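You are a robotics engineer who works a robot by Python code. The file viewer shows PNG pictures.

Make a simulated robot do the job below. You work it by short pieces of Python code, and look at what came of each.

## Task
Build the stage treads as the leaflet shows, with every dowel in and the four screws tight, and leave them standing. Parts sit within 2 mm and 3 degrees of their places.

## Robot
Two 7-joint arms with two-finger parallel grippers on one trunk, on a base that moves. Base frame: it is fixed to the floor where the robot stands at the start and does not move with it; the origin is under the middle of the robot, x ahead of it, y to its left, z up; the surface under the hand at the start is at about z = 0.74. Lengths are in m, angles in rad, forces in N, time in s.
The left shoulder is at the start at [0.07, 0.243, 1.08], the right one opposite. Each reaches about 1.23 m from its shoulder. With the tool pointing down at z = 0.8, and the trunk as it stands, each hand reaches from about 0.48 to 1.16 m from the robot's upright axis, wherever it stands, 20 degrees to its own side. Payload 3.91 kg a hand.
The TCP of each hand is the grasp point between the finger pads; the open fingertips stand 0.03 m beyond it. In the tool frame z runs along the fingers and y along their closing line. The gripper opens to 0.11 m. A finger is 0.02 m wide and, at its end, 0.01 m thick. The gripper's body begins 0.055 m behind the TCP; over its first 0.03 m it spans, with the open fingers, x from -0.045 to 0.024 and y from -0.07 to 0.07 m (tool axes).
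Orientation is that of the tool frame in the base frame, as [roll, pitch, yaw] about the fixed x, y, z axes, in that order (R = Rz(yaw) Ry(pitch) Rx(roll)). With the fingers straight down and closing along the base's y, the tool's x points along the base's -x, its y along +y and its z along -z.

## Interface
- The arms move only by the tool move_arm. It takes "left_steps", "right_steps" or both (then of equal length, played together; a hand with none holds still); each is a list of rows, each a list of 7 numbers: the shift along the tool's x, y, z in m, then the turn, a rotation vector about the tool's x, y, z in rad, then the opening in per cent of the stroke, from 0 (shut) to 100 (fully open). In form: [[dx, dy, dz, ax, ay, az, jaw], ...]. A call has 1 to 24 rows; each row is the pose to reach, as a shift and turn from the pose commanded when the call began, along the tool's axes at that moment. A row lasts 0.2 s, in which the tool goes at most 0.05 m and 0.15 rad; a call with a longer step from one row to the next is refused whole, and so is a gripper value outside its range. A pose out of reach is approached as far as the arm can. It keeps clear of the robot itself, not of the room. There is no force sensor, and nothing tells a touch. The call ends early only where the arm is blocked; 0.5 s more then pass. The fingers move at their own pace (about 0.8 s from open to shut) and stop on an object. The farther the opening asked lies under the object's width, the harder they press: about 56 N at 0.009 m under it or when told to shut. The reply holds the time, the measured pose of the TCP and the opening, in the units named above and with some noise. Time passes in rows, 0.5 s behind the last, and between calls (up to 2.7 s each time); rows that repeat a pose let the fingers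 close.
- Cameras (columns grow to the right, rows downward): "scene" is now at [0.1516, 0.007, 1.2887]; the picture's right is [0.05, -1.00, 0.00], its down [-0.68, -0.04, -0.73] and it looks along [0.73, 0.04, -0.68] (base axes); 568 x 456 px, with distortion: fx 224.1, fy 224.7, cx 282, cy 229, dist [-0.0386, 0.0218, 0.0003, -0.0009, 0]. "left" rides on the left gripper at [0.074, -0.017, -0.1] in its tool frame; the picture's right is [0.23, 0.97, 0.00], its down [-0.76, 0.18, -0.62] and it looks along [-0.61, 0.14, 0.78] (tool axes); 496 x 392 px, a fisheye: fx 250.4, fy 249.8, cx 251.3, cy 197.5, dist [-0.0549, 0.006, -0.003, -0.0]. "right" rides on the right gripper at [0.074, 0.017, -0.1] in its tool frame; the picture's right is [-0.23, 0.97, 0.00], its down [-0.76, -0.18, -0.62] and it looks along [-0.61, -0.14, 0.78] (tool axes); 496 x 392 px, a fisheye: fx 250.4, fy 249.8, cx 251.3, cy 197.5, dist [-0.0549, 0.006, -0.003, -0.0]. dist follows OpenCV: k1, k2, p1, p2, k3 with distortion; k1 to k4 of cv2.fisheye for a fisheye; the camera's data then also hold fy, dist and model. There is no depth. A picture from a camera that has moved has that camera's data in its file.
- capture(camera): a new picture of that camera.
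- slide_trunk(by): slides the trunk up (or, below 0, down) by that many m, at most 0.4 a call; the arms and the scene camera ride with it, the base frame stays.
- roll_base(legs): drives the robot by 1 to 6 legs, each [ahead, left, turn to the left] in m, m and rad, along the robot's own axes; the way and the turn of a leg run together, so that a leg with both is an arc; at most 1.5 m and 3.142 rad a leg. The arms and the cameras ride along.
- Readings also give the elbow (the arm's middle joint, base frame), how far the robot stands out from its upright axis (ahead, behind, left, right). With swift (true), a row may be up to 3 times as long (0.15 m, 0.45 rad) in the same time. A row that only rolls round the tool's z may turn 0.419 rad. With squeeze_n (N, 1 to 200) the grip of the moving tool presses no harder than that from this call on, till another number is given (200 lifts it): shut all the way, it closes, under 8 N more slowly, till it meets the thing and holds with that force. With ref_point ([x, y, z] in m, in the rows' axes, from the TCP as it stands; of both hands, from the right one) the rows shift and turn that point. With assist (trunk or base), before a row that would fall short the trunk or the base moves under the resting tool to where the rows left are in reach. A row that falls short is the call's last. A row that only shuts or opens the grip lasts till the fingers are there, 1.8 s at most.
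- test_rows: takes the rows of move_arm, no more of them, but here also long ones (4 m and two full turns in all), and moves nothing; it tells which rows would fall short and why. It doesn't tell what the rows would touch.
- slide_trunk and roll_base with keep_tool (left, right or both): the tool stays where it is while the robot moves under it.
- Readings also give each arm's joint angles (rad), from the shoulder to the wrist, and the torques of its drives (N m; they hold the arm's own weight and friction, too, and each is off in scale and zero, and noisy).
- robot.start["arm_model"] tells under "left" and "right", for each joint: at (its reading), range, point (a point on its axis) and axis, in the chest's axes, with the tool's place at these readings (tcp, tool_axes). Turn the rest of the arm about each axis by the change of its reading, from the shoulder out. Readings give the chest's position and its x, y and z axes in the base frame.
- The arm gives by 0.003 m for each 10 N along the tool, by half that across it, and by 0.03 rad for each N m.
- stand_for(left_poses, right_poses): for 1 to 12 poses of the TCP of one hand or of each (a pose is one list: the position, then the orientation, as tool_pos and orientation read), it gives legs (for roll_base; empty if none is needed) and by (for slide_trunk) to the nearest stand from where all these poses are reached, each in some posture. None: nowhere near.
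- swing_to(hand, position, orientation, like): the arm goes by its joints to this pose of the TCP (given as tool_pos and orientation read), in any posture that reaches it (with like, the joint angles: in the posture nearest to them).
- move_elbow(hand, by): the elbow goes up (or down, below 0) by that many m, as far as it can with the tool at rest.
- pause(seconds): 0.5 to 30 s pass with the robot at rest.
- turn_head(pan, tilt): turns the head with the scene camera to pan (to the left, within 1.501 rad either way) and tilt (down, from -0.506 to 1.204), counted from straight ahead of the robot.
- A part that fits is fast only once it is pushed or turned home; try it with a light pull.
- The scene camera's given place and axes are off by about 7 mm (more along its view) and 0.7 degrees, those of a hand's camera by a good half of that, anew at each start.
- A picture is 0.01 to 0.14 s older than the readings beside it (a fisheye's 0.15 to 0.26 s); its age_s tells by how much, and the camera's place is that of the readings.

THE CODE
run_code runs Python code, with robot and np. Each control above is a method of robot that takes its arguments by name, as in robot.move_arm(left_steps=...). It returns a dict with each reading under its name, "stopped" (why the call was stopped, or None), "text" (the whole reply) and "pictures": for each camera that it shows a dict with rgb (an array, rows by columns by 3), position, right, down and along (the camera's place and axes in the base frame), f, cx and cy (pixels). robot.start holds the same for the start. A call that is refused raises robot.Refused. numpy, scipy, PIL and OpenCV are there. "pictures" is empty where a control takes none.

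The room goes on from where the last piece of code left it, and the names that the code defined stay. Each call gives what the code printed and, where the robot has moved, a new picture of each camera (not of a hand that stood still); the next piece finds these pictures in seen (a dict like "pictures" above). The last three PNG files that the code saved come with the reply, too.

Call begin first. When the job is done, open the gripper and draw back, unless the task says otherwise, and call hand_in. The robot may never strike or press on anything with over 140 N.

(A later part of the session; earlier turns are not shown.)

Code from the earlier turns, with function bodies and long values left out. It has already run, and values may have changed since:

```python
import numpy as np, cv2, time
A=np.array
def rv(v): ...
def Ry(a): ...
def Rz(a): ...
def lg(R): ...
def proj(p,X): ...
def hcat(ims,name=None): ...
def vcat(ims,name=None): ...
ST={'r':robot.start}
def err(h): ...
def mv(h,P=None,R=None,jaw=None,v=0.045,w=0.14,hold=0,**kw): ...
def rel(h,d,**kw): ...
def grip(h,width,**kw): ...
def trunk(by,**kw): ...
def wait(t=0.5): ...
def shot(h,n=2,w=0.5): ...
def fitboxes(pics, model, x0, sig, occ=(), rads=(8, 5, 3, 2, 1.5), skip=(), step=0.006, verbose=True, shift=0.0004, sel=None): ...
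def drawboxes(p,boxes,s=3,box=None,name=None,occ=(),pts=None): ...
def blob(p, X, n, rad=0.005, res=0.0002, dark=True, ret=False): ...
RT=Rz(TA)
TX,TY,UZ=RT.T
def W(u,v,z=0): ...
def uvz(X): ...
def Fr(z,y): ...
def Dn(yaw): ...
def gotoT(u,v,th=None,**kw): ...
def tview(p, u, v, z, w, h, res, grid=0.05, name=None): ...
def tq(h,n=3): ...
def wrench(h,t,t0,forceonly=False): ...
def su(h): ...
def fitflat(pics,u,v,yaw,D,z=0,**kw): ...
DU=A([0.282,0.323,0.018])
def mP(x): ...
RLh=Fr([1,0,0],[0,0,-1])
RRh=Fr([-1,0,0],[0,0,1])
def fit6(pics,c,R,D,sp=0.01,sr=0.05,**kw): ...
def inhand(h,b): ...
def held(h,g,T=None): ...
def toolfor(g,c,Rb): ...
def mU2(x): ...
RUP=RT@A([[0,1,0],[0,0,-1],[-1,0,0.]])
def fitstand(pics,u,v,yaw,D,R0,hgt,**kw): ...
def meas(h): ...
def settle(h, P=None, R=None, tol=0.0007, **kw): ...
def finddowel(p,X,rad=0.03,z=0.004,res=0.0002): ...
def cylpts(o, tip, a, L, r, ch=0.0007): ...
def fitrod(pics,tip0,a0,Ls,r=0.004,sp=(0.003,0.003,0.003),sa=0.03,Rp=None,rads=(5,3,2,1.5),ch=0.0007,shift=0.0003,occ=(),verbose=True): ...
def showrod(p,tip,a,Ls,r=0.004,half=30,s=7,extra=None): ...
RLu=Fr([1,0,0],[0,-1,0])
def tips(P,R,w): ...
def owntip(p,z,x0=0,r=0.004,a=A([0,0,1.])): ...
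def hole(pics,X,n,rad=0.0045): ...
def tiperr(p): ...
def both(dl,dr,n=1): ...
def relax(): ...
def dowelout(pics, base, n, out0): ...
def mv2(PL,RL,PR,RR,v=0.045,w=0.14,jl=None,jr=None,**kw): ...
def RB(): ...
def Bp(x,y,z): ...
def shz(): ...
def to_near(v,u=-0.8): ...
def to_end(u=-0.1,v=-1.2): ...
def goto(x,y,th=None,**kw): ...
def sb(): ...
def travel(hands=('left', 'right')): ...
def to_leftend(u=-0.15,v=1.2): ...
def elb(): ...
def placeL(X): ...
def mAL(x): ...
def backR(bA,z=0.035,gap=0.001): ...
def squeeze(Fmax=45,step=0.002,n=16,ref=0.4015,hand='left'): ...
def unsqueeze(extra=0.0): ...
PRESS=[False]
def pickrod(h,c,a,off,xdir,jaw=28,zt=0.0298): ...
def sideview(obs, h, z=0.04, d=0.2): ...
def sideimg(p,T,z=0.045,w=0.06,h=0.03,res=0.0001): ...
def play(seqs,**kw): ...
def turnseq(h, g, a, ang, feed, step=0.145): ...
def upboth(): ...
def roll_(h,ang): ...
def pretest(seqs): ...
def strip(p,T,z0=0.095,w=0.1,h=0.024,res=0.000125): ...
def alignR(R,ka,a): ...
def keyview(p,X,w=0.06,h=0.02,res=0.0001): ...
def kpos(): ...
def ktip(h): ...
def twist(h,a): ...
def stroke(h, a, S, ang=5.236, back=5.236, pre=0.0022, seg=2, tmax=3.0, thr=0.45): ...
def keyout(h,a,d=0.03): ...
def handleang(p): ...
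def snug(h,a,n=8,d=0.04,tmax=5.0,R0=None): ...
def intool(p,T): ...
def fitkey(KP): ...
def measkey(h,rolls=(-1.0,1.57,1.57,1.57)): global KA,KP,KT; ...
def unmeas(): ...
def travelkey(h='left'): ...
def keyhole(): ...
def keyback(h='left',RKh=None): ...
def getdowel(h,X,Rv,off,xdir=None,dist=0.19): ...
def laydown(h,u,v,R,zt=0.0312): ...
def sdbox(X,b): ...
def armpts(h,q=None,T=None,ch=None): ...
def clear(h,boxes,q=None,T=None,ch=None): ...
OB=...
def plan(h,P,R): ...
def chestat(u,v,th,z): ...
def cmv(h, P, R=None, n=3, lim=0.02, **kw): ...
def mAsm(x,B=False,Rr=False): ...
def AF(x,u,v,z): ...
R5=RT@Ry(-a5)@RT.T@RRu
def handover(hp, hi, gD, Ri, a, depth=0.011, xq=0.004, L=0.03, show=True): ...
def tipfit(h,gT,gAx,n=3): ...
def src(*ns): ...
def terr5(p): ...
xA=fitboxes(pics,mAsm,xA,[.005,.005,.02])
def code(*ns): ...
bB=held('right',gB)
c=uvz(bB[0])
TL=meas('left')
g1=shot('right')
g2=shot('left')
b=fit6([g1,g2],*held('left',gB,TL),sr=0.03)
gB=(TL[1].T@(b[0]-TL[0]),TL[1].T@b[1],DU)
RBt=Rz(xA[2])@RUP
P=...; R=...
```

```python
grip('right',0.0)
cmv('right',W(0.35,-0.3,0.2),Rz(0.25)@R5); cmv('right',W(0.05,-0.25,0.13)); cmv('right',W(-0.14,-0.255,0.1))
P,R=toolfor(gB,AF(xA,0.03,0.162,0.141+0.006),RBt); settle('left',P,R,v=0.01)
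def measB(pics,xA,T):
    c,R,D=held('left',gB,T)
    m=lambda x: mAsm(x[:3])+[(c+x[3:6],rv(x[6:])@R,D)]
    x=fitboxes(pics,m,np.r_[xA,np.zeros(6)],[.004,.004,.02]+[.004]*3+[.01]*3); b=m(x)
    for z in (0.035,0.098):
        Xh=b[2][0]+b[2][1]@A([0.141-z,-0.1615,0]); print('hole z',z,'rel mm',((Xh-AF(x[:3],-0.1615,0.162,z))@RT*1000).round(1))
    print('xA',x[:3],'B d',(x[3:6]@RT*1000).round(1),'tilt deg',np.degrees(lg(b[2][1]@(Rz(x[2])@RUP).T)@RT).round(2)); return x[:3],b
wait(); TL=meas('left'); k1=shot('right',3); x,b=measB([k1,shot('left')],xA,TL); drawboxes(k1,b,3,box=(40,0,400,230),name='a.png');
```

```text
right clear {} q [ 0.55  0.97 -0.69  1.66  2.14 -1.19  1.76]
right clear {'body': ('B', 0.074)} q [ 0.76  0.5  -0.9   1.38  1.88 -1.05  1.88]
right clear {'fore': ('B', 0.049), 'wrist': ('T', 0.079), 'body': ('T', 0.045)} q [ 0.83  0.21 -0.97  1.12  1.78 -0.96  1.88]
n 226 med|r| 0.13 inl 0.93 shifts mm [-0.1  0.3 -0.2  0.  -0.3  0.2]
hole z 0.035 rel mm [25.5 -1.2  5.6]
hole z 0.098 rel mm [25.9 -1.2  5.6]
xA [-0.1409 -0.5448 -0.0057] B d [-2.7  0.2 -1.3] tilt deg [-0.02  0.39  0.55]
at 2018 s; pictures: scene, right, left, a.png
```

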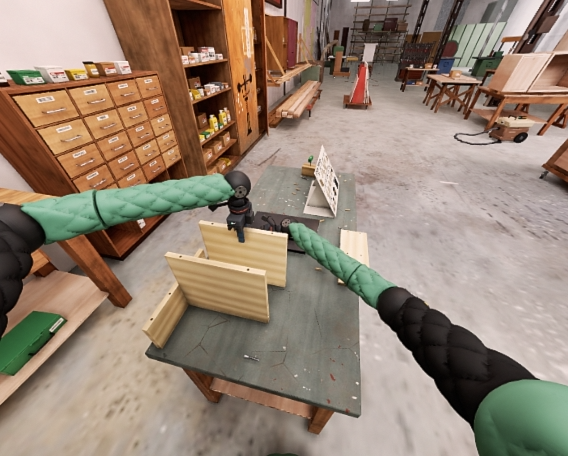

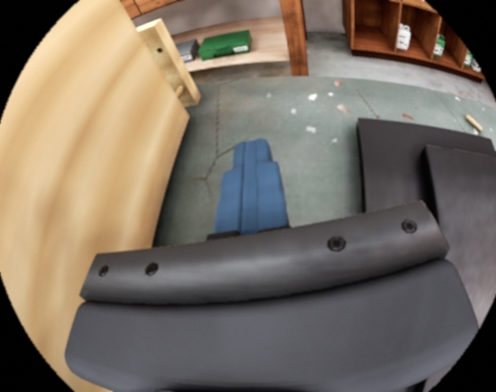

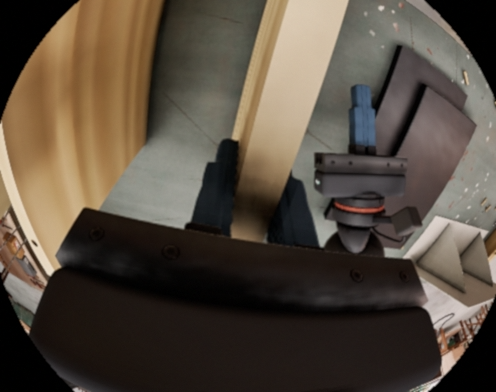

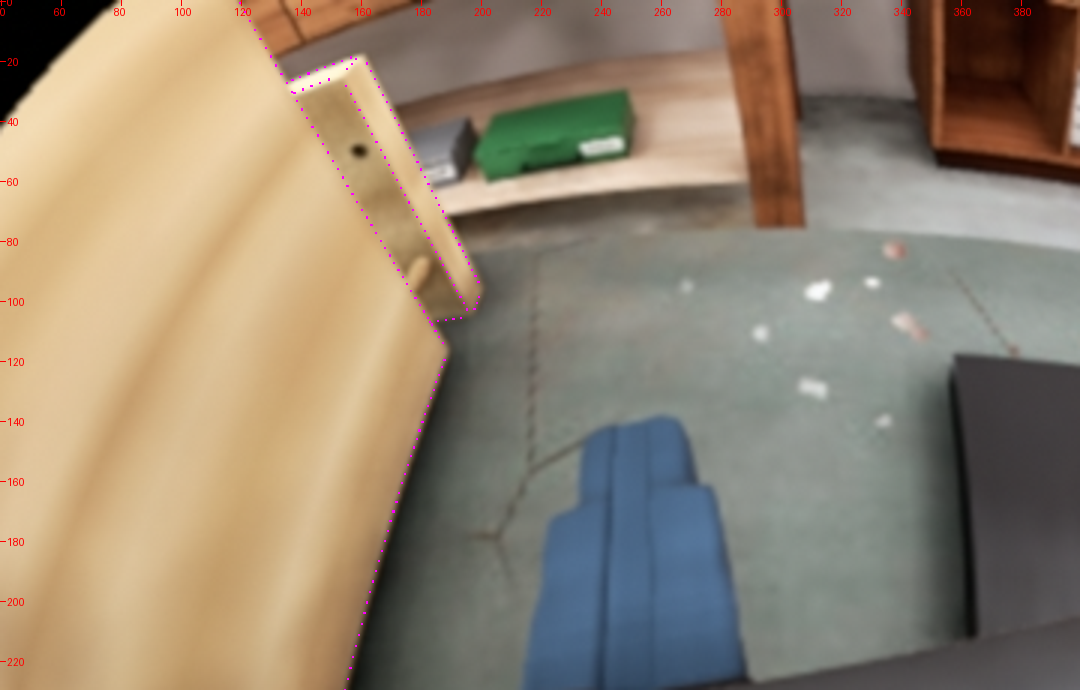

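```python
OB['B']=held('left',gB); ks=[k1]
cmv('right',W(-0.2,-0.25,0.09),Rz(0.3)@R5,n=2,lim=0.015); ks.append(shot('right',3))
cmv('right',W(-0.1,-0.275,0.085),Rz(0.15)@R5,n=2,lim=0.015); ks.append(shot('right',3))
cmv('right',W(0.11,-0.27,0.1),R5,n=2,lim=0.015); cmv('right',W(0.11,-0.365,0.07),R5,n=2); ks.append(shot('right',3))
TL=meas('left'); kl=shot('left',3); x,b=measB(ks+[kl],xA,TL)
def zoom(p,b,X,hw=50,hh=60,s=4):
    c=proj(p,X)[0]; return drawboxes(p,b,s,box=(c[0]-hw,c[1]-hh,c[0]+hw,c[1]+hh))
hcat([zoom(p,b,AF(x,-0.15,0.162,0.06)) for p in ks[1:]],'a.png');
```

```text
right clear {'fore': ('B', 0.024), 'wrist': ('T', 0.064), 'body': ('T', 0.033)} q [ 0.88  0.08 -0.98  0.93  1.82 -1.01  1.78]
right clear {'fore': ('B', 0.066), 'wrist': ('B', 0.069), 'body': ('T', 0.034)} q [ 0.77  0.31 -0.98  1.27  1.73 -0.86  1.99]
right clear {'body': ('T', 0.062)} q [ 0.63  0.64 -0.88  1.55  1.79 -0.8   2.03]
right clear {'wrist': ('P1', 0.071), 'body': ('table', 0.052)} q [ 0.52  0.7  -0.92  1.73  1.7  -0.68  2.11]
n 623 med|r| 0.19 inl 0.94 shifts mm [-0.5  0.5  0.  -0.3  0.2 -0.   0.2 -0.2 -0.2  0.4 -0.4  0.1  0.1 -0.   0. ]
hole z 0.035 rel mm [28.   0.2  5.7]
hole z 0.098 rel mm [28.2  0.1  5.7]
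xA [-0.1406 -0.5452 -0.0039] B d [-3.3 -0.2 -0.5] tilt deg [0.09 0.16 0.33]
at 2029 s; pictures: scene, right, a.png
```

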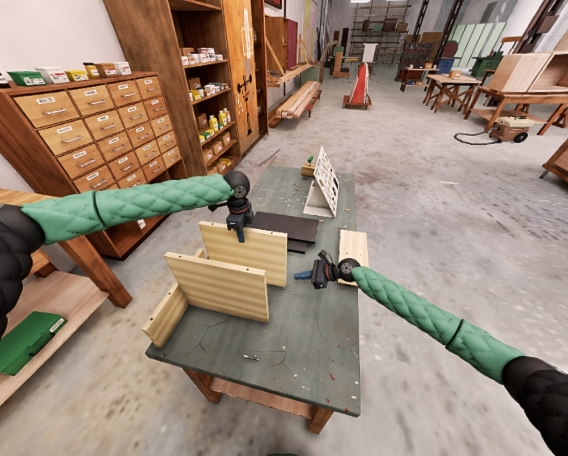

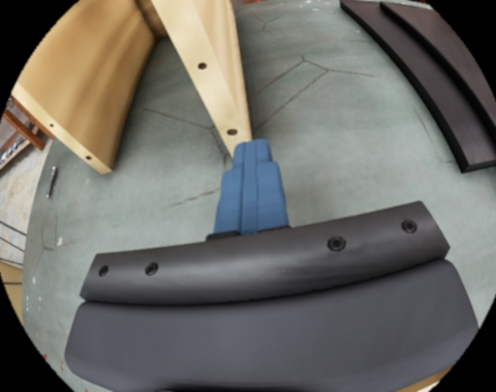

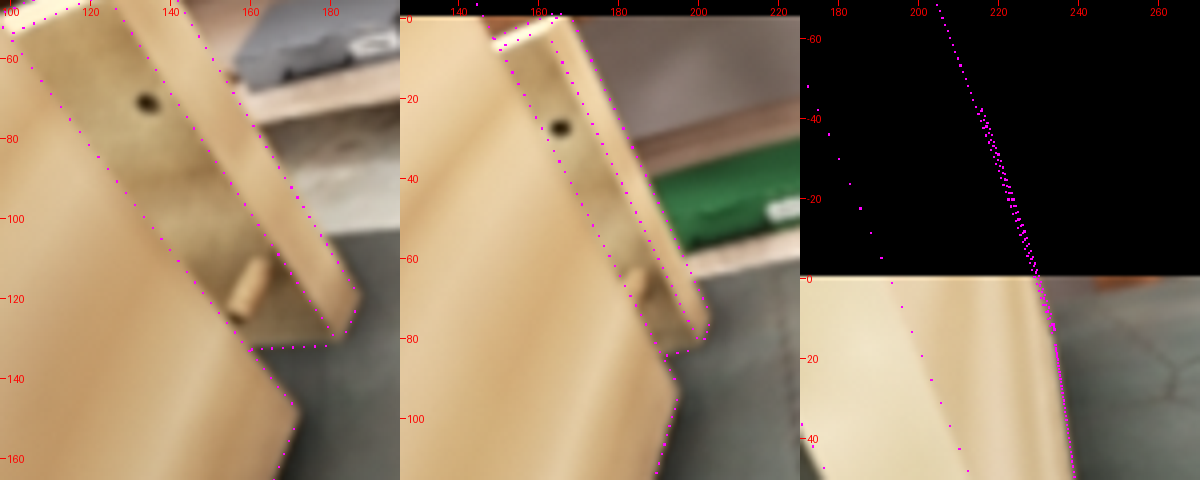

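```python
xA=x; gB=(TL[1].T@(b[2][0]-TL[0]),TL[1].T@b[2][1],DU); RBt=Rz(xA[2])@RUP; OB['A'],OB['L']=mAsm(xA)
cmv('right',W(0.11,-0.27,0.1),R5,n=2); cmv('right',W(-0.1,-0.265,0.09),Rz(0.2)@R5,n=2,lim=0.015); cmv('right',W(-0.2,-0.248,0.09),Rz(0.3)@R5,n=2,lim=0.015)
def Bpose(gap,z,dv=0): return toolfor(gB,AF(xA,gap,0.162+dv,0.141+z),RBt)
settle('left',*Bpose(0.024,0.0025),v=0.004)
def Brel():
    c,R,D=held('left',gB,meas('left')); Xh=c+R@A([0.141-0.035,-0.1615,0]); return ((Xh-AF(xA,-0.1615,0.162,0.035))@RT*1000).round(1),np.degrees(lg(R@RBt.T)@RT).round(2)
print(Brel()); TL=meas('left'); k=shot('right',3); x,b=measB([k,shot('left',2,0)],xA,TL); zoom(k,b,AF(x,-0.15,0.162,0.04),40,40,9).save('a.png')
```

```text
right clear {'body': ('T', 0.063)} q [ 0.63  0.64 -0.88  1.55  1.79 -0.8   2.03]
right clear {'fore': ('B', 0.076), 'wrist': ('T', 0.076), 'body': ('T', 0.034)} q [ 0.79  0.29 -0.98  1.22  1.78 -0.91  1.92]
right clear {'fore': ('B', 0.022), 'wrist': ('T', 0.065), 'body': ('T', 0.035)} q [ 0.88  0.08 -0.97  0.93  1.81 -1.01  1.77]
(array([23.2, -0. ,  2.8]), array([-0.  , -0.01, -0.17]))
n 226 med|r| 0.14 inl 0.92 shifts mm [ 0.   0.2 -0.3 -0.  -0.2  0.1]
hole z 0.035 rel mm [24.9 -0.6  1.8]
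hole z 0.098 rel mm [24.8 -0.6  1.8]
xA [-0.1406 -0.545  -0.0045] B d [ 1.6  0.2 -0.7] tilt deg [-0.02 -0.11  0.03]
at 2039 s; pictures: scene, right, left, a.png
```

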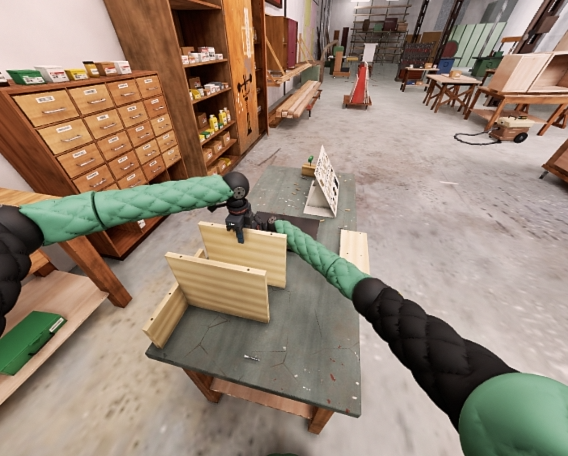

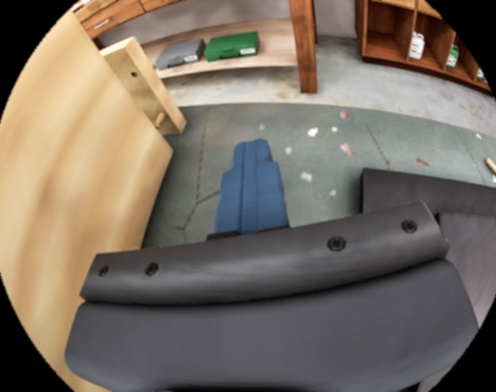

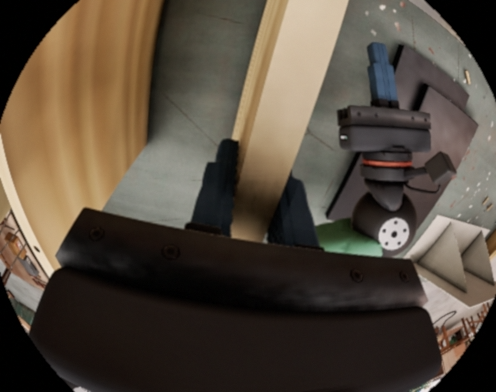

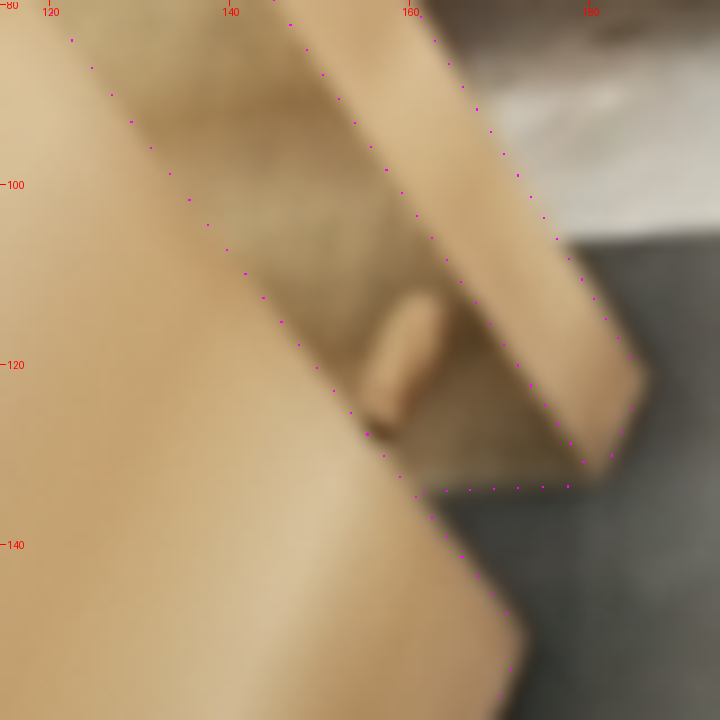

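```python
rel('left',-UZ*0.0017+TY*0.0003,v=0.002,hold=1); print(Brel())
for i in range(4):
    rel('left',-TX*0.002,v=0.002,hold=1); wait(); print(Brel(),(err('left')[0]@RT).round(1))
TL=meas('left'); k=shot('right',3); x,b=measB([k,shot('left',2,0)],xA,TL); zoom(k,b,AF(x,-0.15,0.162,0.04),40,40,9).save('a.png')
```

```text
(array([22.5, -0.4,  0.9]), array([-0.03,  0.26, -0.15]))
(array([21.5,  0.6,  0.5]), array([-0.06,  0.09, -0.18])) [ 0.1 -0.1  0.1]
(array([20.3,  0.5, -0.5]), array([-0.05, -0.  , -0.17])) [-0.4  0.3 -1.3]
(array([18.4,  0.1,  0.5]), array([-0.1 , -0.03, -0.18])) [-0.3 -0.3 -0.1]
(array([17.8,  0.9,  1.1]), array([-0.07, -0.  , -0.16])) [0.5 0.4 0.6]
n 221 med|r| 0.14 inl 0.96 shifts mm [-0.   0.2 -0.2  0.1 -0.2  0.2]
hole z 0.035 rel mm [16.3 -1.  -0.2]
hole z 0.098 rel mm [16.3 -0.9 -0.2]
xA [-0.1399 -0.5445 -0.0102] B d [ 0.2  0.2 -1.4] tilt deg [-0.1   0.02  0.34]
at 2044 s; pictures: scene, left, a.png
```

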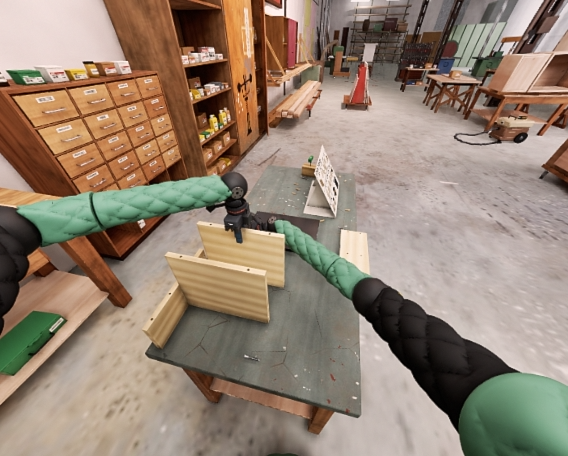

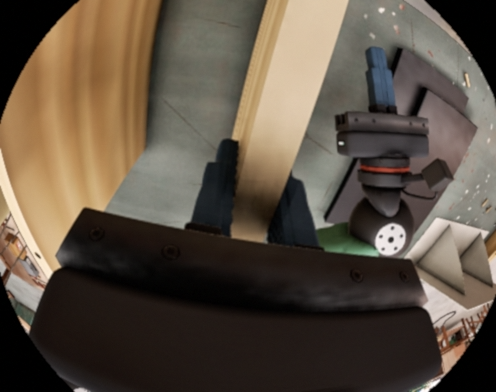

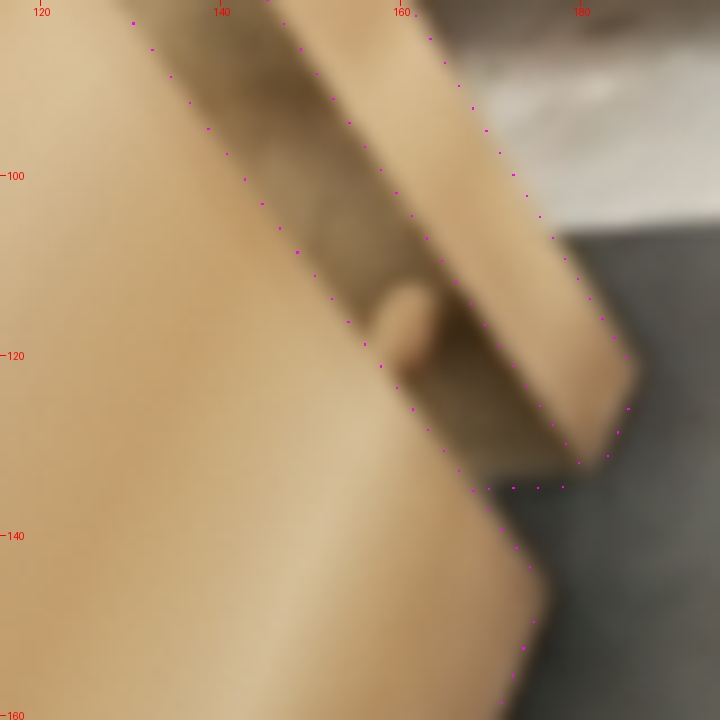

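```python
def sidemark():
    p=shot('right',3,0); X=blob(p,AF(xA,-0.1615,0.162,0.098),TX,0.004); return p,proj(p,X)[0].round(2)
print(sidemark()[1])
for i in range(4):
    rel('left',-TX*0.002,v=0.002,hold=1); wait(); k,m=sidemark(); r=Brel(); print(r,(err('left')[0]@RT).round(1),m)
    if abs(r[1][1])>0.7: break
TL=meas('left'); zoom(k,mAsm(xA)+[held('left',gB,TL)],AF(xA,-0.15,0.162,0.04),40,40,9).save('a.png')
```

```text
[133.71  73.97]
(array([14.1, -0.3,  0.4]), array([-0.11,  0.09, -0.05])) [ 0.8 -0.1 -1. ] [133.13  73.95]
(array([13.2,  0.1,  0.9]), array([-0.13, -0.17, -0.16])) [-0.7  0.2  1.1] [133.3   73.65]
(array([13.7, -0.1,  0.3]), array([-0.16, -0.58, -0.04])) [ 0.8 -0.4  1.3] [133.22  73.43]
(array([10.6,  0.5,  1.3]), array([-0.17, -0.35,  0.02])) [1.  1.5 2.1] [134.08  73.  ]
at 2049 s; pictures: scene, left, a.png
```

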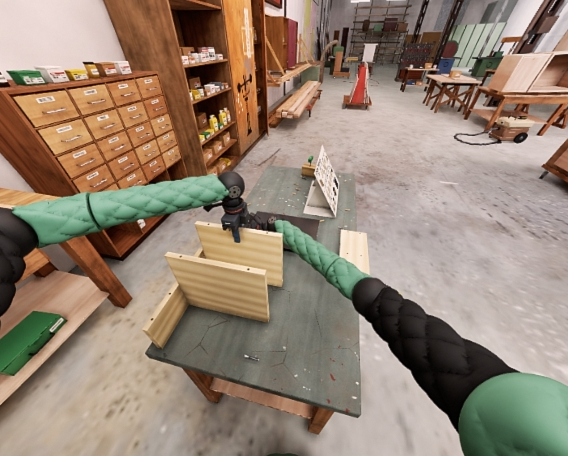

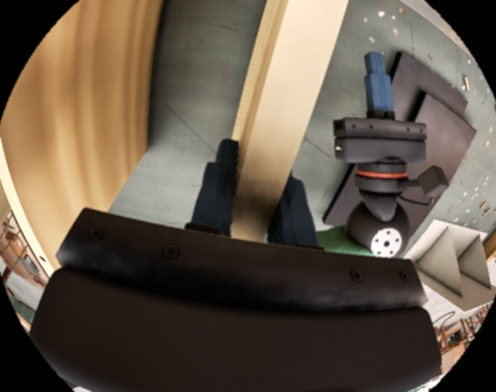

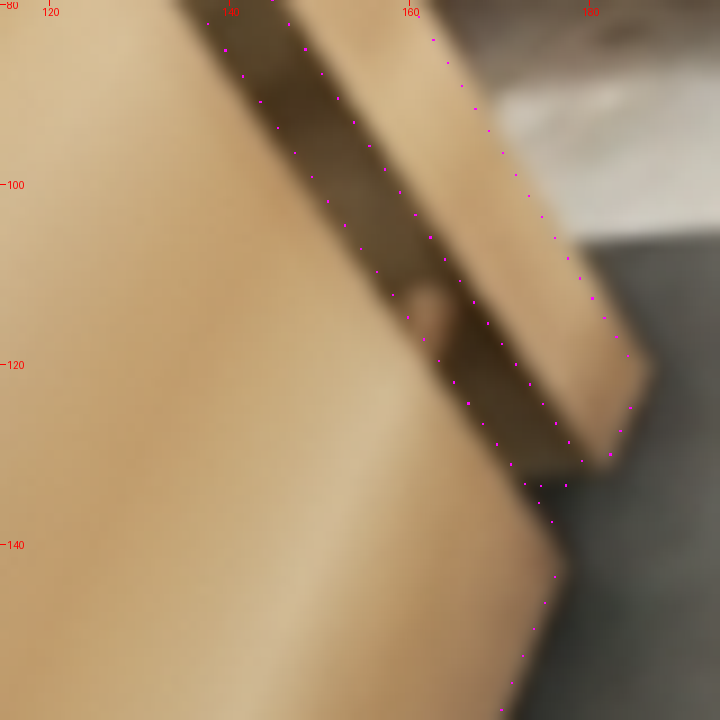

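```python
rel('left',TX*0.002-UZ*0.002,v=0.002,hold=1); print(Brel())
cmv('right',W(-0.1,-0.265,0.09),Rz(0.2)@R5,n=2,lim=0.012); cmv('right',W(0.11,-0.27,0.1),R5,n=2); cmv('right',W(0.12,-0.383,0.1),R5,n=2)
grip('left',0.023); grip('left',0.06); rel('left',UZ*0.09,v=0.02); l1=shot('left')
mv('left',W(-0.3,-0.4,0.4),Dn(0)); l2=shot('left'); r1=shot('right')
def mAB(x): return mAsm(x[:3])+[(AF(x[:3],x[3],0.162,0.141)+TY*x[4],Rz(x[2]+x[5])@RUP@Ry(x[6]),DU)]
x=fitboxes([l1,l2,r1],mAB,np.r_[xA,0.014,0,0,0],[.004,.004,.02,.004,.002,.01,.005]); print(x); xAB=x
vcat([drawboxes(l2,mAB(x),2),drawboxes(r1,mAB(x),2)],'a.png');
```

```text
(array([10.4, -0.4,  0.3]), array([-0.17,  0.12,  0.04]))
right clear {'fore': ('B', 0.074), 'wrist': ('T', 0.076), 'body': ('T', 0.035)} q [ 0.79  0.28 -0.97  1.22  1.77 -0.91  1.92]
right clear {'body': ('T', 0.062)} q [ 0.63  0.63 -0.88  1.55  1.78 -0.8   2.04]
right clear {} q [ 0.53  0.75 -0.93  1.82  1.66 -0.66  2.19]
n 1011 med|r| 0.16 inl 0.96 shifts mm [ 0.1 -0.8  0.6 -0.4  0.7 -0.1  0.2  0.  -0. ]
[-0.1417 -0.5451  0.0098  0.015   0.     -0.0121 -0.0005]
at 2063 s; pictures: scene, right, left, a.png
```

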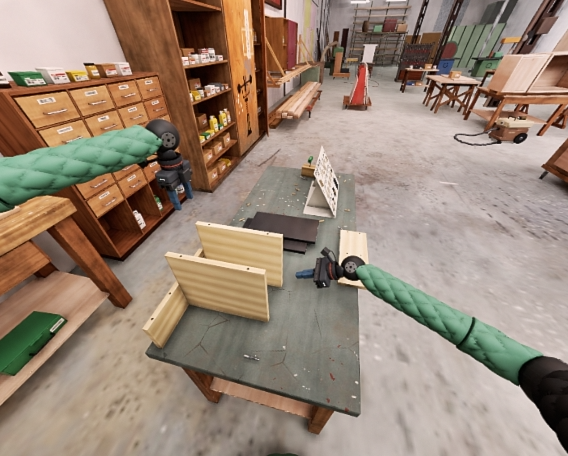

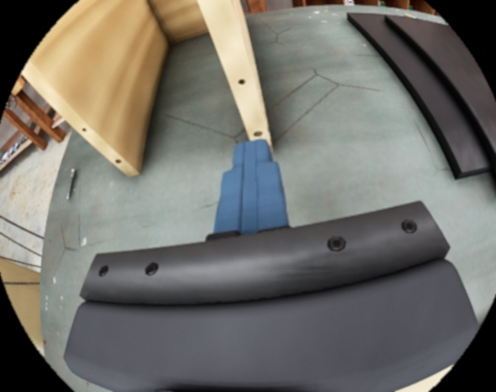

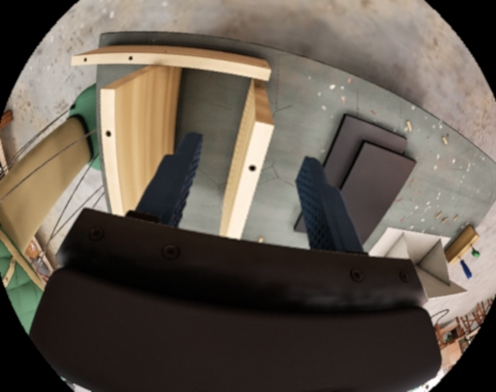

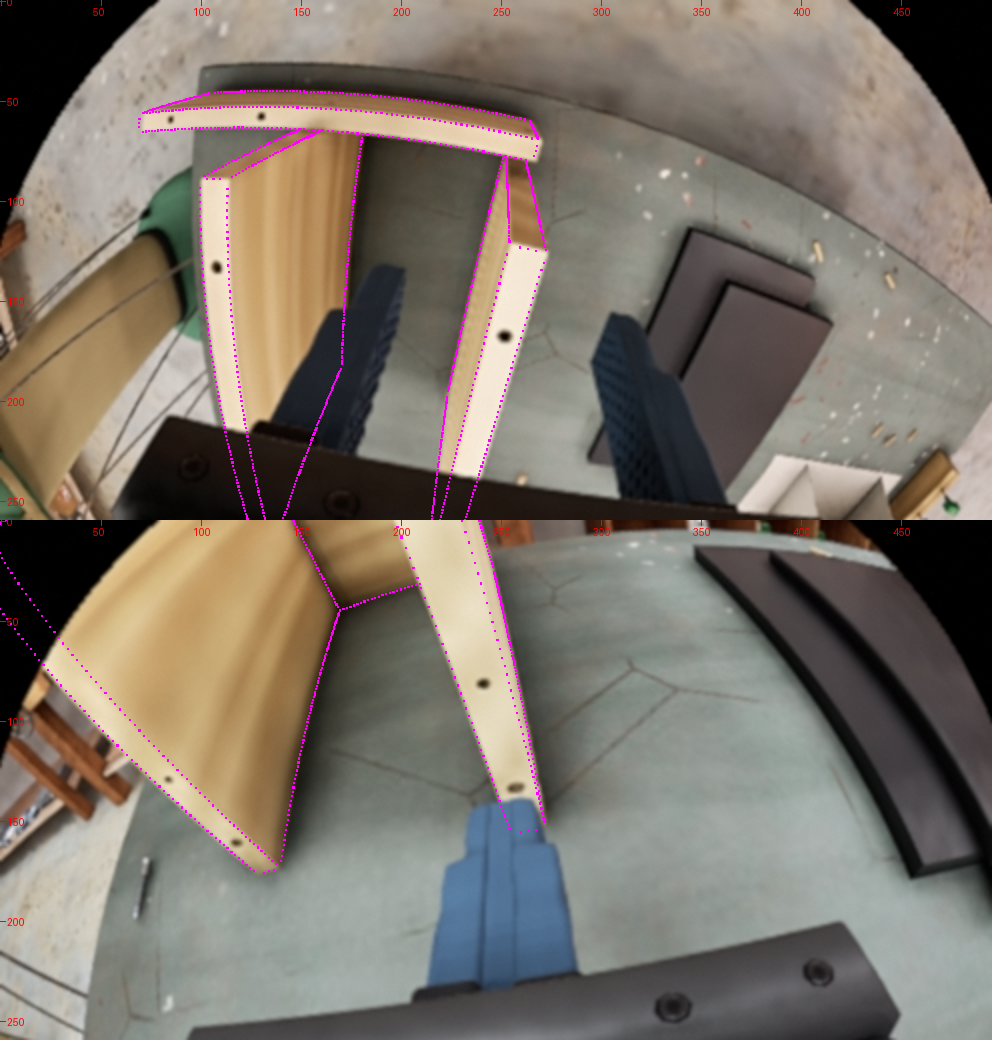

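```python
mv('left',W(-0.46,-0.43,0.3),Dn(0),jaw=0); mv('left',W(-0.44,-0.41,0.12),RLu); mv('left',W(-0.375,-0.388,0.05))
settle('left',W(-0.359,-0.3865,0.04)); mv('left',W(-0.3525,-0.3865,0.04),v=0.002,hold=1); su('left')
bB=mAB(xAB)[2]; backR(bB)
def squeeze2(u0,Fmax=45,step=0.002,n=25,ref=0.4015,fix='left'):
    PRESS[0]=True; t0=tq('left',2); last=None; d=0
    for i in range(n):
        if fix=='left': both(TX*d,-TX*step)
        else: both(TX*step,TX*d)
        t=tq('left',1); ul=uvz(meas('left')[0])[0]; ur=uvz(meas('right')[0])[0]; F=abs(wrench('left',t,t0,True)[0]); uf=ul if fix=='left' else ur
        d=np.clip(u0-uf,-0.002,0.002); print('gap %.1f F %.0f u %.1f'%((ur-ul-ref)*1000,F,(uf-u0)*1000),end=' | ')
        if F>Fmax: break
    print(); su('left'); su('right')
squeeze2(-0.351,n=8)
```

```text
Traceback (most recent call last):
  File "code155", line 1, in <module>
    mv('left',W(-0.46,-0.43,0.3),Dn(0),jaw=0); mv('left',W(-0.44,-0.41,0.12),RLu); mv('left',W(-0.375,-0.388,0.05))
                                               ~~^^^^^^^^^^^^^^^^^^^^^^^^^^^^^^^^
  File "code87", line 13, in play
    pretest(seqs); r=_play0(seqs,**kw)
    ~~~~~~~^^^^^^
  File "code96", line 14, in pretest
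    if 'short' in t: raise RuntimeError(t)
                     ^^^^^^^^^^^^^^^^^^^^^
RuntimeError: left hand would fall short: row 8, 9, 10, 11, 12 (row 8: joint 3, 5, 6 at its end (1 is at the shoulder); short by 0.007 m and 0.122 rad; another posture of the arm reaches the last pose; with assist the robot looks for a place from which the rows are in reach)
at 2065 s; pictures: scene, left
```

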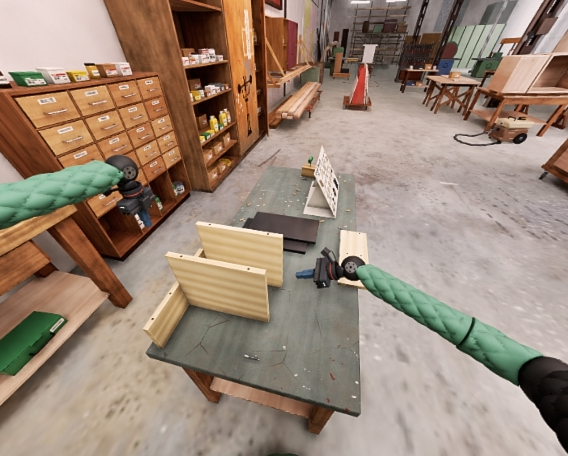

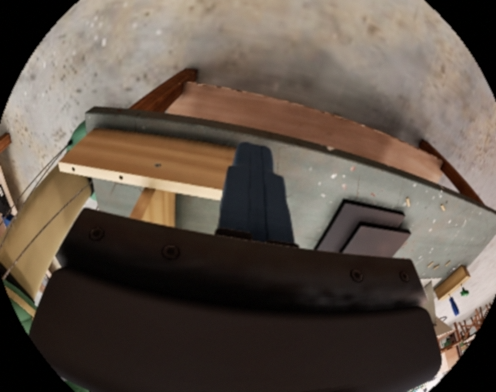

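```python
su('left')
mv('left',W(-0.46,-0.48,0.28),Dn(np.pi/2)); su('left'); mv('left',W(-0.46,-0.45,0.2),RLh); su('left')
mv('left',W(-0.43,-0.42,0.12),RLu); su('left'); mv('left',W(-0.375,-0.388,0.05))
settle('left',W(-0.359,-0.3865,0.04)); mv('left',W(-0.3525,-0.3865,0.04),v=0.002,hold=1); su('left')
bB=mAB(xAB)[2]; backR(bB)
def squeeze2(u0,Fmax=45,step=0.002,n=25,ref=0.4015,fix='left'):
    PRESS[0]=True; t0=tq('left',2); last=None; d=0
    for i in range(n):
        if fix=='left': both(TX*d,-TX*step)
        else: both(TX*step,TX*d)
        t=tq('left',1); ul=uvz(meas('left')[0])[0]; ur=uvz(meas('right')[0])[0]; F=abs(wrench('left',t,t0,True)[0]); uf=ul if fix=='left' else ur
        d=np.clip(u0-uf,-0.002,0.002); print('gap %.1f F %.0f u %.1f'%((ur-ul-ref)*1000,F,(uf-u0)*1000),end=' | ')
        if F>Fmax: break
    print(); su('left'); su('right')
squeeze2(-0.351,n=8)
```

```text
left uvz [-0.4616 -0.4312  0.3038] err mm [-1.6 -1.2  3.8] deg [-0.03 -0.17 -0.4 ] w 0.0000 q [ 1.41  1.13 -1.48  1.66  1.49 -1.51 -1.27]
left uvz [-0.46   -0.4797  0.2816] err mm [0.  0.3 1.6] deg [ 0.34 -0.15 -0.33] w 0.0000 q [ 1.39  1.22 -1.51  1.77  1.48 -1.47  0.32]
left uvz [-0.4599 -0.4495  0.2029] err mm [0.1 0.5 2.9] deg [ 0.11  0.01 -0.04] w 0.0000 q [ 0.85  0.98 -1.08  1.09  2.8  -1.74 -0.3 ]
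left uvz [-0.4308 -0.4188  0.1221] err mm [-0.8  1.2  2.1] deg [ 0.04 -0.03 -0.17] w 0.0000 q [ 0.78  0.82 -0.96  0.92  2.66 -1.78  1.24]
left uvz [-0.3534 -0.3864  0.0406] err mm [-0.9  0.1  0.6] deg [ 0.08 -0.06 -0.17] w 0.0000 q [ 0.74  0.66 -0.94  0.81  2.57 -1.75  1.17]
right uvz [ 0.0646 -0.384   0.0432] err mm [-0.2 -0.6  1.1] deg [ 0.04 -0.16 -0.42] w 0.0000 q [ 0.56  0.65 -1.01  1.72  1.52 -0.65  2.28]
gap 14.2 F 2 u -1.3 | gap 13.3 F 1 u -1.4 | gap 12.5 F 5 u -1.3 | gap 12.4 F 9 u -1.3 | gap 10.7 F 13 u -1.1 | gap 10.1 F 12 u -1.1 | gap 8.8 F 13 u -1.1 | gap 8.5 F 20 u -1.3 | 
left uvz [-0.3525 -0.3864  0.041 ] err mm [-8.7  0.1  1. ] deg [0.08 0.06 0.41] w 0.0000 q [ 0.74  0.67 -0.94  0.83  2.57 -1.73  1.18]
right uvz [ 0.0578 -0.3824  0.0423] err mm [9.1 1.  0.2] deg [-0.16 -0.33 -0.18] w 0.0000 q [ 0.56  0.64 -1.01  1.72  1.51 -0.65  2.29]
at 2093 s; pictures: scene, right, left
```

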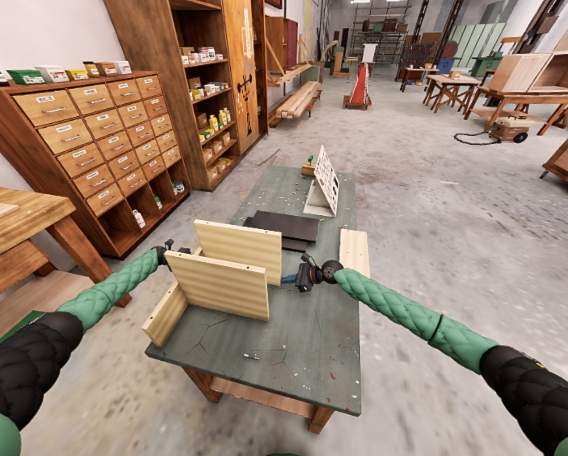

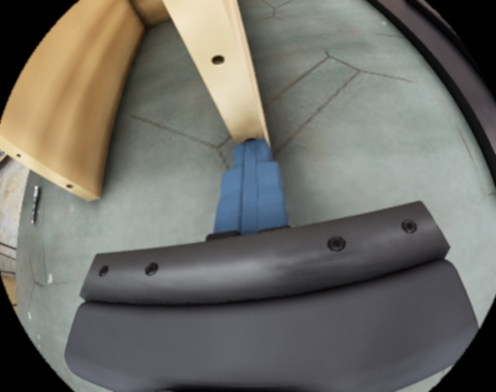

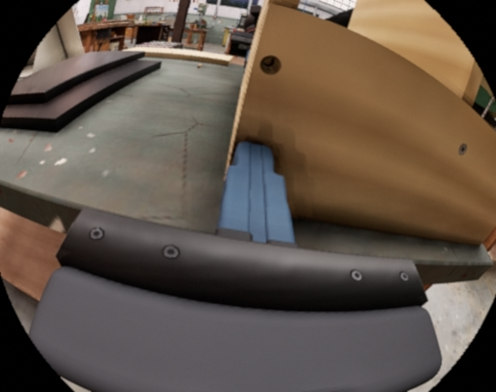

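```python
squeeze2(-0.351,Fmax=33,n=14)
```

```text
gap 8.1 F 0 u -1.4 | gap 6.2 F 0 u -1.5 | gap 4.2 F 1 u -1.5 | gap 5.2 F 7 u -2.0 | gap 2.8 F 11 u -1.5 | gap 2.1 F 14 u -1.4 | gap 0.9 F 16 u -1.4 | gap -0.5 F 20 u -1.5 | gap -0.6 F 23 u -1.4 | gap -1.0 F 28 u -1.0 | gap -1.1 F 29 u -1.0 | gap -0.6 F 30 u -1.5 | gap -1.3 F 34 u -2.5 | 
left uvz [-0.3535 -0.3876  0.0406] err mm [-26.7  -1.1   0.6] deg [0.05 0.15 0.75] w 0.0000 q [ 0.73  0.67 -0.93  0.83  2.57 -1.72  1.18]
right uvz [ 0.0467 -0.3792  0.0433] err mm [23.9  4.2  1.2] deg [-0.26 -1.25 -0.14] w 0.0000 q [ 0.59  0.63 -1.03  1.7   1.48 -0.66  2.33]
at 2106 s; pictures: scene, right, left
```

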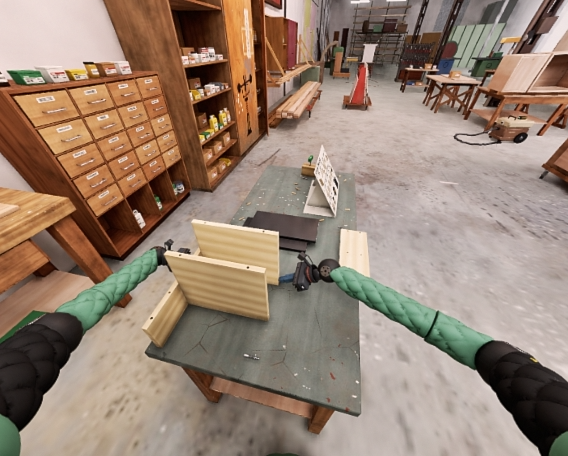

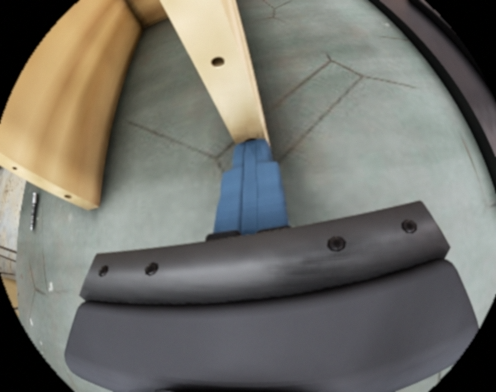

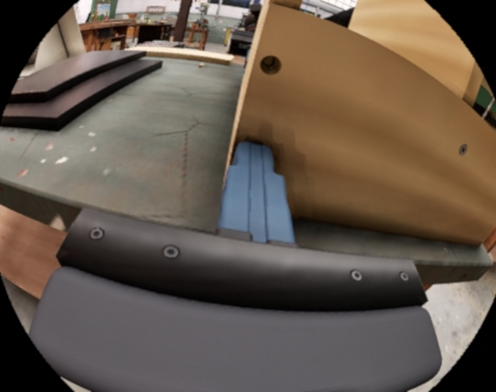

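```python
unsqueeze(); PRESS[0]=False; both(-TX*0.03,TX*0.03,3)
mv('left',W(-0.42,-0.40,0.09)); l1=shot('left',3)
mv('right',W(0.14,-0.42,0.1),R5); r1=shot('right',3)
mv('left',W(-0.45,-0.45,0.2),RLh); mv('left',W(-0.42,-0.5,0.4),Dn(np.pi/2)); mv('left',W(-0.26,-0.42,0.4),Dn(0)); l2=shot('left',3)
x=fitboxes([l1,l2,r1],mAB,np.r_[xA,0.0,0,0,0],[.004,.004,.02,.004,.002,.01,.005]); print(x); xAB=x; xA=x[:3]
vcat([drawboxes(l2,mAB(x),2),drawboxes(l1,mAB(x),2)],'a.png')
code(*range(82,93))
```

```text
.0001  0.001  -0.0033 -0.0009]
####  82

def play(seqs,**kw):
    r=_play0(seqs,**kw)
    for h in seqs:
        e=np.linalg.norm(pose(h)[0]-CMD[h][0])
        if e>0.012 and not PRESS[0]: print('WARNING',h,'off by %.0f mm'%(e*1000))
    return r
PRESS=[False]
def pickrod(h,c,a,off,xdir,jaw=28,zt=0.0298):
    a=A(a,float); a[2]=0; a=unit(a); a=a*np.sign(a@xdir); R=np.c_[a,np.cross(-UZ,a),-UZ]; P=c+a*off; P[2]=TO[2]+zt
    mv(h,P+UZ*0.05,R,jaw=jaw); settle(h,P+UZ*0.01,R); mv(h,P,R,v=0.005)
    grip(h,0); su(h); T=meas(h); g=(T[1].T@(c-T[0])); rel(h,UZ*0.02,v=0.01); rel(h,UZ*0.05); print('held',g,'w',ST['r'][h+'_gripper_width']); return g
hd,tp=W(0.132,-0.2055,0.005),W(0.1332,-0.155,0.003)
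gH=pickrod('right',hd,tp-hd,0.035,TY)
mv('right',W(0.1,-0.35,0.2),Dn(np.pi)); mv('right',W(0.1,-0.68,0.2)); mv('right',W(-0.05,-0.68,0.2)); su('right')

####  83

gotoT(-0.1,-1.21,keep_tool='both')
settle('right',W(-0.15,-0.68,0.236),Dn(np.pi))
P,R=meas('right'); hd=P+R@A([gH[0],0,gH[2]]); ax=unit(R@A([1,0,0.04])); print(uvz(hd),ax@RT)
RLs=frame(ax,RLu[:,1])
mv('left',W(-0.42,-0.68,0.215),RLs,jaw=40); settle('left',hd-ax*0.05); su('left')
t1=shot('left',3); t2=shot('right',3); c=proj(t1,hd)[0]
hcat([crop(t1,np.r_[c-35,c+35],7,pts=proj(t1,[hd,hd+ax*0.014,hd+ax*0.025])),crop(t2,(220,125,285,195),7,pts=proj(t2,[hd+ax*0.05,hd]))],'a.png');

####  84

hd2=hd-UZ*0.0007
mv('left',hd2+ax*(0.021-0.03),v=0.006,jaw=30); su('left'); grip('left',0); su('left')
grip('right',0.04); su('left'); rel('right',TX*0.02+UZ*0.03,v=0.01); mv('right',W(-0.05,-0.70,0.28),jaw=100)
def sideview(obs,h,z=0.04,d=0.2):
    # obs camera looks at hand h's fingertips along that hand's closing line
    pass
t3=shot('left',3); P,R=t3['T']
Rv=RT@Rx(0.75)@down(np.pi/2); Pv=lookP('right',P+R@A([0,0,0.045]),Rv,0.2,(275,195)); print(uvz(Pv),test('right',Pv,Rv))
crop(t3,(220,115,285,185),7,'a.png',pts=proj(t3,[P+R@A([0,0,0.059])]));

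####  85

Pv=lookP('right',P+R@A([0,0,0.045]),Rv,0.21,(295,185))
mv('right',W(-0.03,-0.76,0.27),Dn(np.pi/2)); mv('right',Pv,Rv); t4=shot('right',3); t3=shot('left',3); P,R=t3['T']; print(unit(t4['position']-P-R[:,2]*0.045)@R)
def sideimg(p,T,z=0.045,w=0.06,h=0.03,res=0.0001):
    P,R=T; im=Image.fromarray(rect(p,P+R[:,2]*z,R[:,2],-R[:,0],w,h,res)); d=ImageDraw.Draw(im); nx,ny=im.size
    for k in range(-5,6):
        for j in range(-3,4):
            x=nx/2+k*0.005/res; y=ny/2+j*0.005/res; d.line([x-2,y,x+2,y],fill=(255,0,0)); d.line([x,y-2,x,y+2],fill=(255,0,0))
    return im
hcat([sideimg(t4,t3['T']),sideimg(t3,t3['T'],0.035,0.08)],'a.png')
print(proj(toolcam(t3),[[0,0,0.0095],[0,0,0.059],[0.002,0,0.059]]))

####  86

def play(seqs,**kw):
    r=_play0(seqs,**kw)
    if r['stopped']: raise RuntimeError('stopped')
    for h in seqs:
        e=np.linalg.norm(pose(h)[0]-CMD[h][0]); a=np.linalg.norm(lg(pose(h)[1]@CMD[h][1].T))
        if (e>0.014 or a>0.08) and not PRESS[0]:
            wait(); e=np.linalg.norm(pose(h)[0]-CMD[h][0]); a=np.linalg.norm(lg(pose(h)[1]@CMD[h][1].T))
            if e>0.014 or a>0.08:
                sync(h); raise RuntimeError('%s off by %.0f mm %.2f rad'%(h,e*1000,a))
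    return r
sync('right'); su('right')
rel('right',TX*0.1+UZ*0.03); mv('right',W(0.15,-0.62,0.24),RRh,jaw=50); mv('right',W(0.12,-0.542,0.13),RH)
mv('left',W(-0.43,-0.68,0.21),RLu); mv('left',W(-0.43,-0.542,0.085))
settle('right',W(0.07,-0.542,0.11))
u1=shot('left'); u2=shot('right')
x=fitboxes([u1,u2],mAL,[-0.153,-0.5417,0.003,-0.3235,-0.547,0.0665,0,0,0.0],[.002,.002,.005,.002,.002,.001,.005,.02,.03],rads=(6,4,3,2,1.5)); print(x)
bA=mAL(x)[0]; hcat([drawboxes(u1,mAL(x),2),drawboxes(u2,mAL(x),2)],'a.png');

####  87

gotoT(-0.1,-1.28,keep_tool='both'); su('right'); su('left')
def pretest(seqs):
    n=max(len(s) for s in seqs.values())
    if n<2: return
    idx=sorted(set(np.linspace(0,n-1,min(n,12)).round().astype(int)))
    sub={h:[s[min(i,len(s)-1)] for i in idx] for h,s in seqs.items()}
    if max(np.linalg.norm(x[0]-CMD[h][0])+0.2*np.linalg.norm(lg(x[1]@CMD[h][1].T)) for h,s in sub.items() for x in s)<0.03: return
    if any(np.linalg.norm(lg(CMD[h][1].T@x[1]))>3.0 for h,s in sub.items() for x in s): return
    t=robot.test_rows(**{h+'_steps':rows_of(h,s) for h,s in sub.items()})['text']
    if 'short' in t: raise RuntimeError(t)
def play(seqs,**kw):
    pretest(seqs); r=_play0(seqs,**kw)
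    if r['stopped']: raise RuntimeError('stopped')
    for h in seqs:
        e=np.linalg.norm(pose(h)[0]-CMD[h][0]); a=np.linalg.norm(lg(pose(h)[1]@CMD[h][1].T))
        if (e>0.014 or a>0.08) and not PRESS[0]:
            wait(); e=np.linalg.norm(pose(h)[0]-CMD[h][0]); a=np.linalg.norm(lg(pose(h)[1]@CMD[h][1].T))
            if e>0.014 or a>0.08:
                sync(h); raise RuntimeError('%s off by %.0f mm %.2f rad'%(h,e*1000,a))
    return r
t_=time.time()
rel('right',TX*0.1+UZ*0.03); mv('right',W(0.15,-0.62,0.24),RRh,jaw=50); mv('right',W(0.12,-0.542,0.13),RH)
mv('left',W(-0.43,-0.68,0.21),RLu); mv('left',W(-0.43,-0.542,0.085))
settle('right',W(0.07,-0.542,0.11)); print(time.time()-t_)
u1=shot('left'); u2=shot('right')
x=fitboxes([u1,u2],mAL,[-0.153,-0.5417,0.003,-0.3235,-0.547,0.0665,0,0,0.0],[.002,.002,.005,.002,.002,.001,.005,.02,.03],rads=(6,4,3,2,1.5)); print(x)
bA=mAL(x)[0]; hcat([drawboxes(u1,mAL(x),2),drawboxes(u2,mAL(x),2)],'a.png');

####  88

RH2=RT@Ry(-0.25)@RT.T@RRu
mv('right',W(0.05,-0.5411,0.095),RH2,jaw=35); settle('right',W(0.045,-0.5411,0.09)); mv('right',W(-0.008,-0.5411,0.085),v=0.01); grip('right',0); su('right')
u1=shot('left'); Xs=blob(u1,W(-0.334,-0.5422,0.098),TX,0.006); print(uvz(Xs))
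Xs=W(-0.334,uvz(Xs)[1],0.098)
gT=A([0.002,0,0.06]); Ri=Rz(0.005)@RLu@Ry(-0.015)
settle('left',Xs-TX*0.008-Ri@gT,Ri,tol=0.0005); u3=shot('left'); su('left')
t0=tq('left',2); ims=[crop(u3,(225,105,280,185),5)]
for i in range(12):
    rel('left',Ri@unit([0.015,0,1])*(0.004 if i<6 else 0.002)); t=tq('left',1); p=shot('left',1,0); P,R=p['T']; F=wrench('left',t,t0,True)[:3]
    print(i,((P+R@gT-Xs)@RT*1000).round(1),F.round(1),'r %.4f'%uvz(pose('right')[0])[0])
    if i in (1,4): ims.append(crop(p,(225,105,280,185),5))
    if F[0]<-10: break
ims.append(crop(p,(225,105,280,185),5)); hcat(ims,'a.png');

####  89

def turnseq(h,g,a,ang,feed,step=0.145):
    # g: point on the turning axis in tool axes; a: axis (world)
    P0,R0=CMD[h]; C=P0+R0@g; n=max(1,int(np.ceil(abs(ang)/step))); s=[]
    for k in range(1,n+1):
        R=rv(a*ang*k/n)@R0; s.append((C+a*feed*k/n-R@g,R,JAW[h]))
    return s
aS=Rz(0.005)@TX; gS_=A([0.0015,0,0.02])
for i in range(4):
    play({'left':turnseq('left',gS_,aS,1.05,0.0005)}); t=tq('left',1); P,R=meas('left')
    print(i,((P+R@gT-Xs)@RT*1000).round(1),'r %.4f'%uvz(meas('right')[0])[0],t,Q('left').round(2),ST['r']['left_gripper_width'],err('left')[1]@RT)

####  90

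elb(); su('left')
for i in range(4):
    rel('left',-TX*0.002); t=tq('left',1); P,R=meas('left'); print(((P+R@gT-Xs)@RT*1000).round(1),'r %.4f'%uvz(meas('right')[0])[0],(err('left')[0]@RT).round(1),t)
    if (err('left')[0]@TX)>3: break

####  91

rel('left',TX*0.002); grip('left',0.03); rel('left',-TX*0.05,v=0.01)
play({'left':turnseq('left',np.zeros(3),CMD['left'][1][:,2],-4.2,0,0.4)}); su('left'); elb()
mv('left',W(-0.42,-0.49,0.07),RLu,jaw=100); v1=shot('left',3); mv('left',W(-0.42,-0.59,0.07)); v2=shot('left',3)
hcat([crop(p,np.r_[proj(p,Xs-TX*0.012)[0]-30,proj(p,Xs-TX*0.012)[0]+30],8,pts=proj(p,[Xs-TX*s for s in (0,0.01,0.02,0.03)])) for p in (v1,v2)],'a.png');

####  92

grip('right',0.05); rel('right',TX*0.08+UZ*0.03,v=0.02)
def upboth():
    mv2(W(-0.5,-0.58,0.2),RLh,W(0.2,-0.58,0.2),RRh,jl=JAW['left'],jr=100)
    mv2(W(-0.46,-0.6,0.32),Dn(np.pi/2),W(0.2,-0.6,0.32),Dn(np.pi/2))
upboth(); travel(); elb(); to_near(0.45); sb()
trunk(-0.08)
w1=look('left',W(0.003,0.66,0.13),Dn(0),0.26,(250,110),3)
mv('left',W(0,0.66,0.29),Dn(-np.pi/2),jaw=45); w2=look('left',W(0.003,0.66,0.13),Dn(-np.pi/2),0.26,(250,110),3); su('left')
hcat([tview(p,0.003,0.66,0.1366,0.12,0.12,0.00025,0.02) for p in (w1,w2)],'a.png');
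at 2123 s; pictures: scene, right, left, a.png
```

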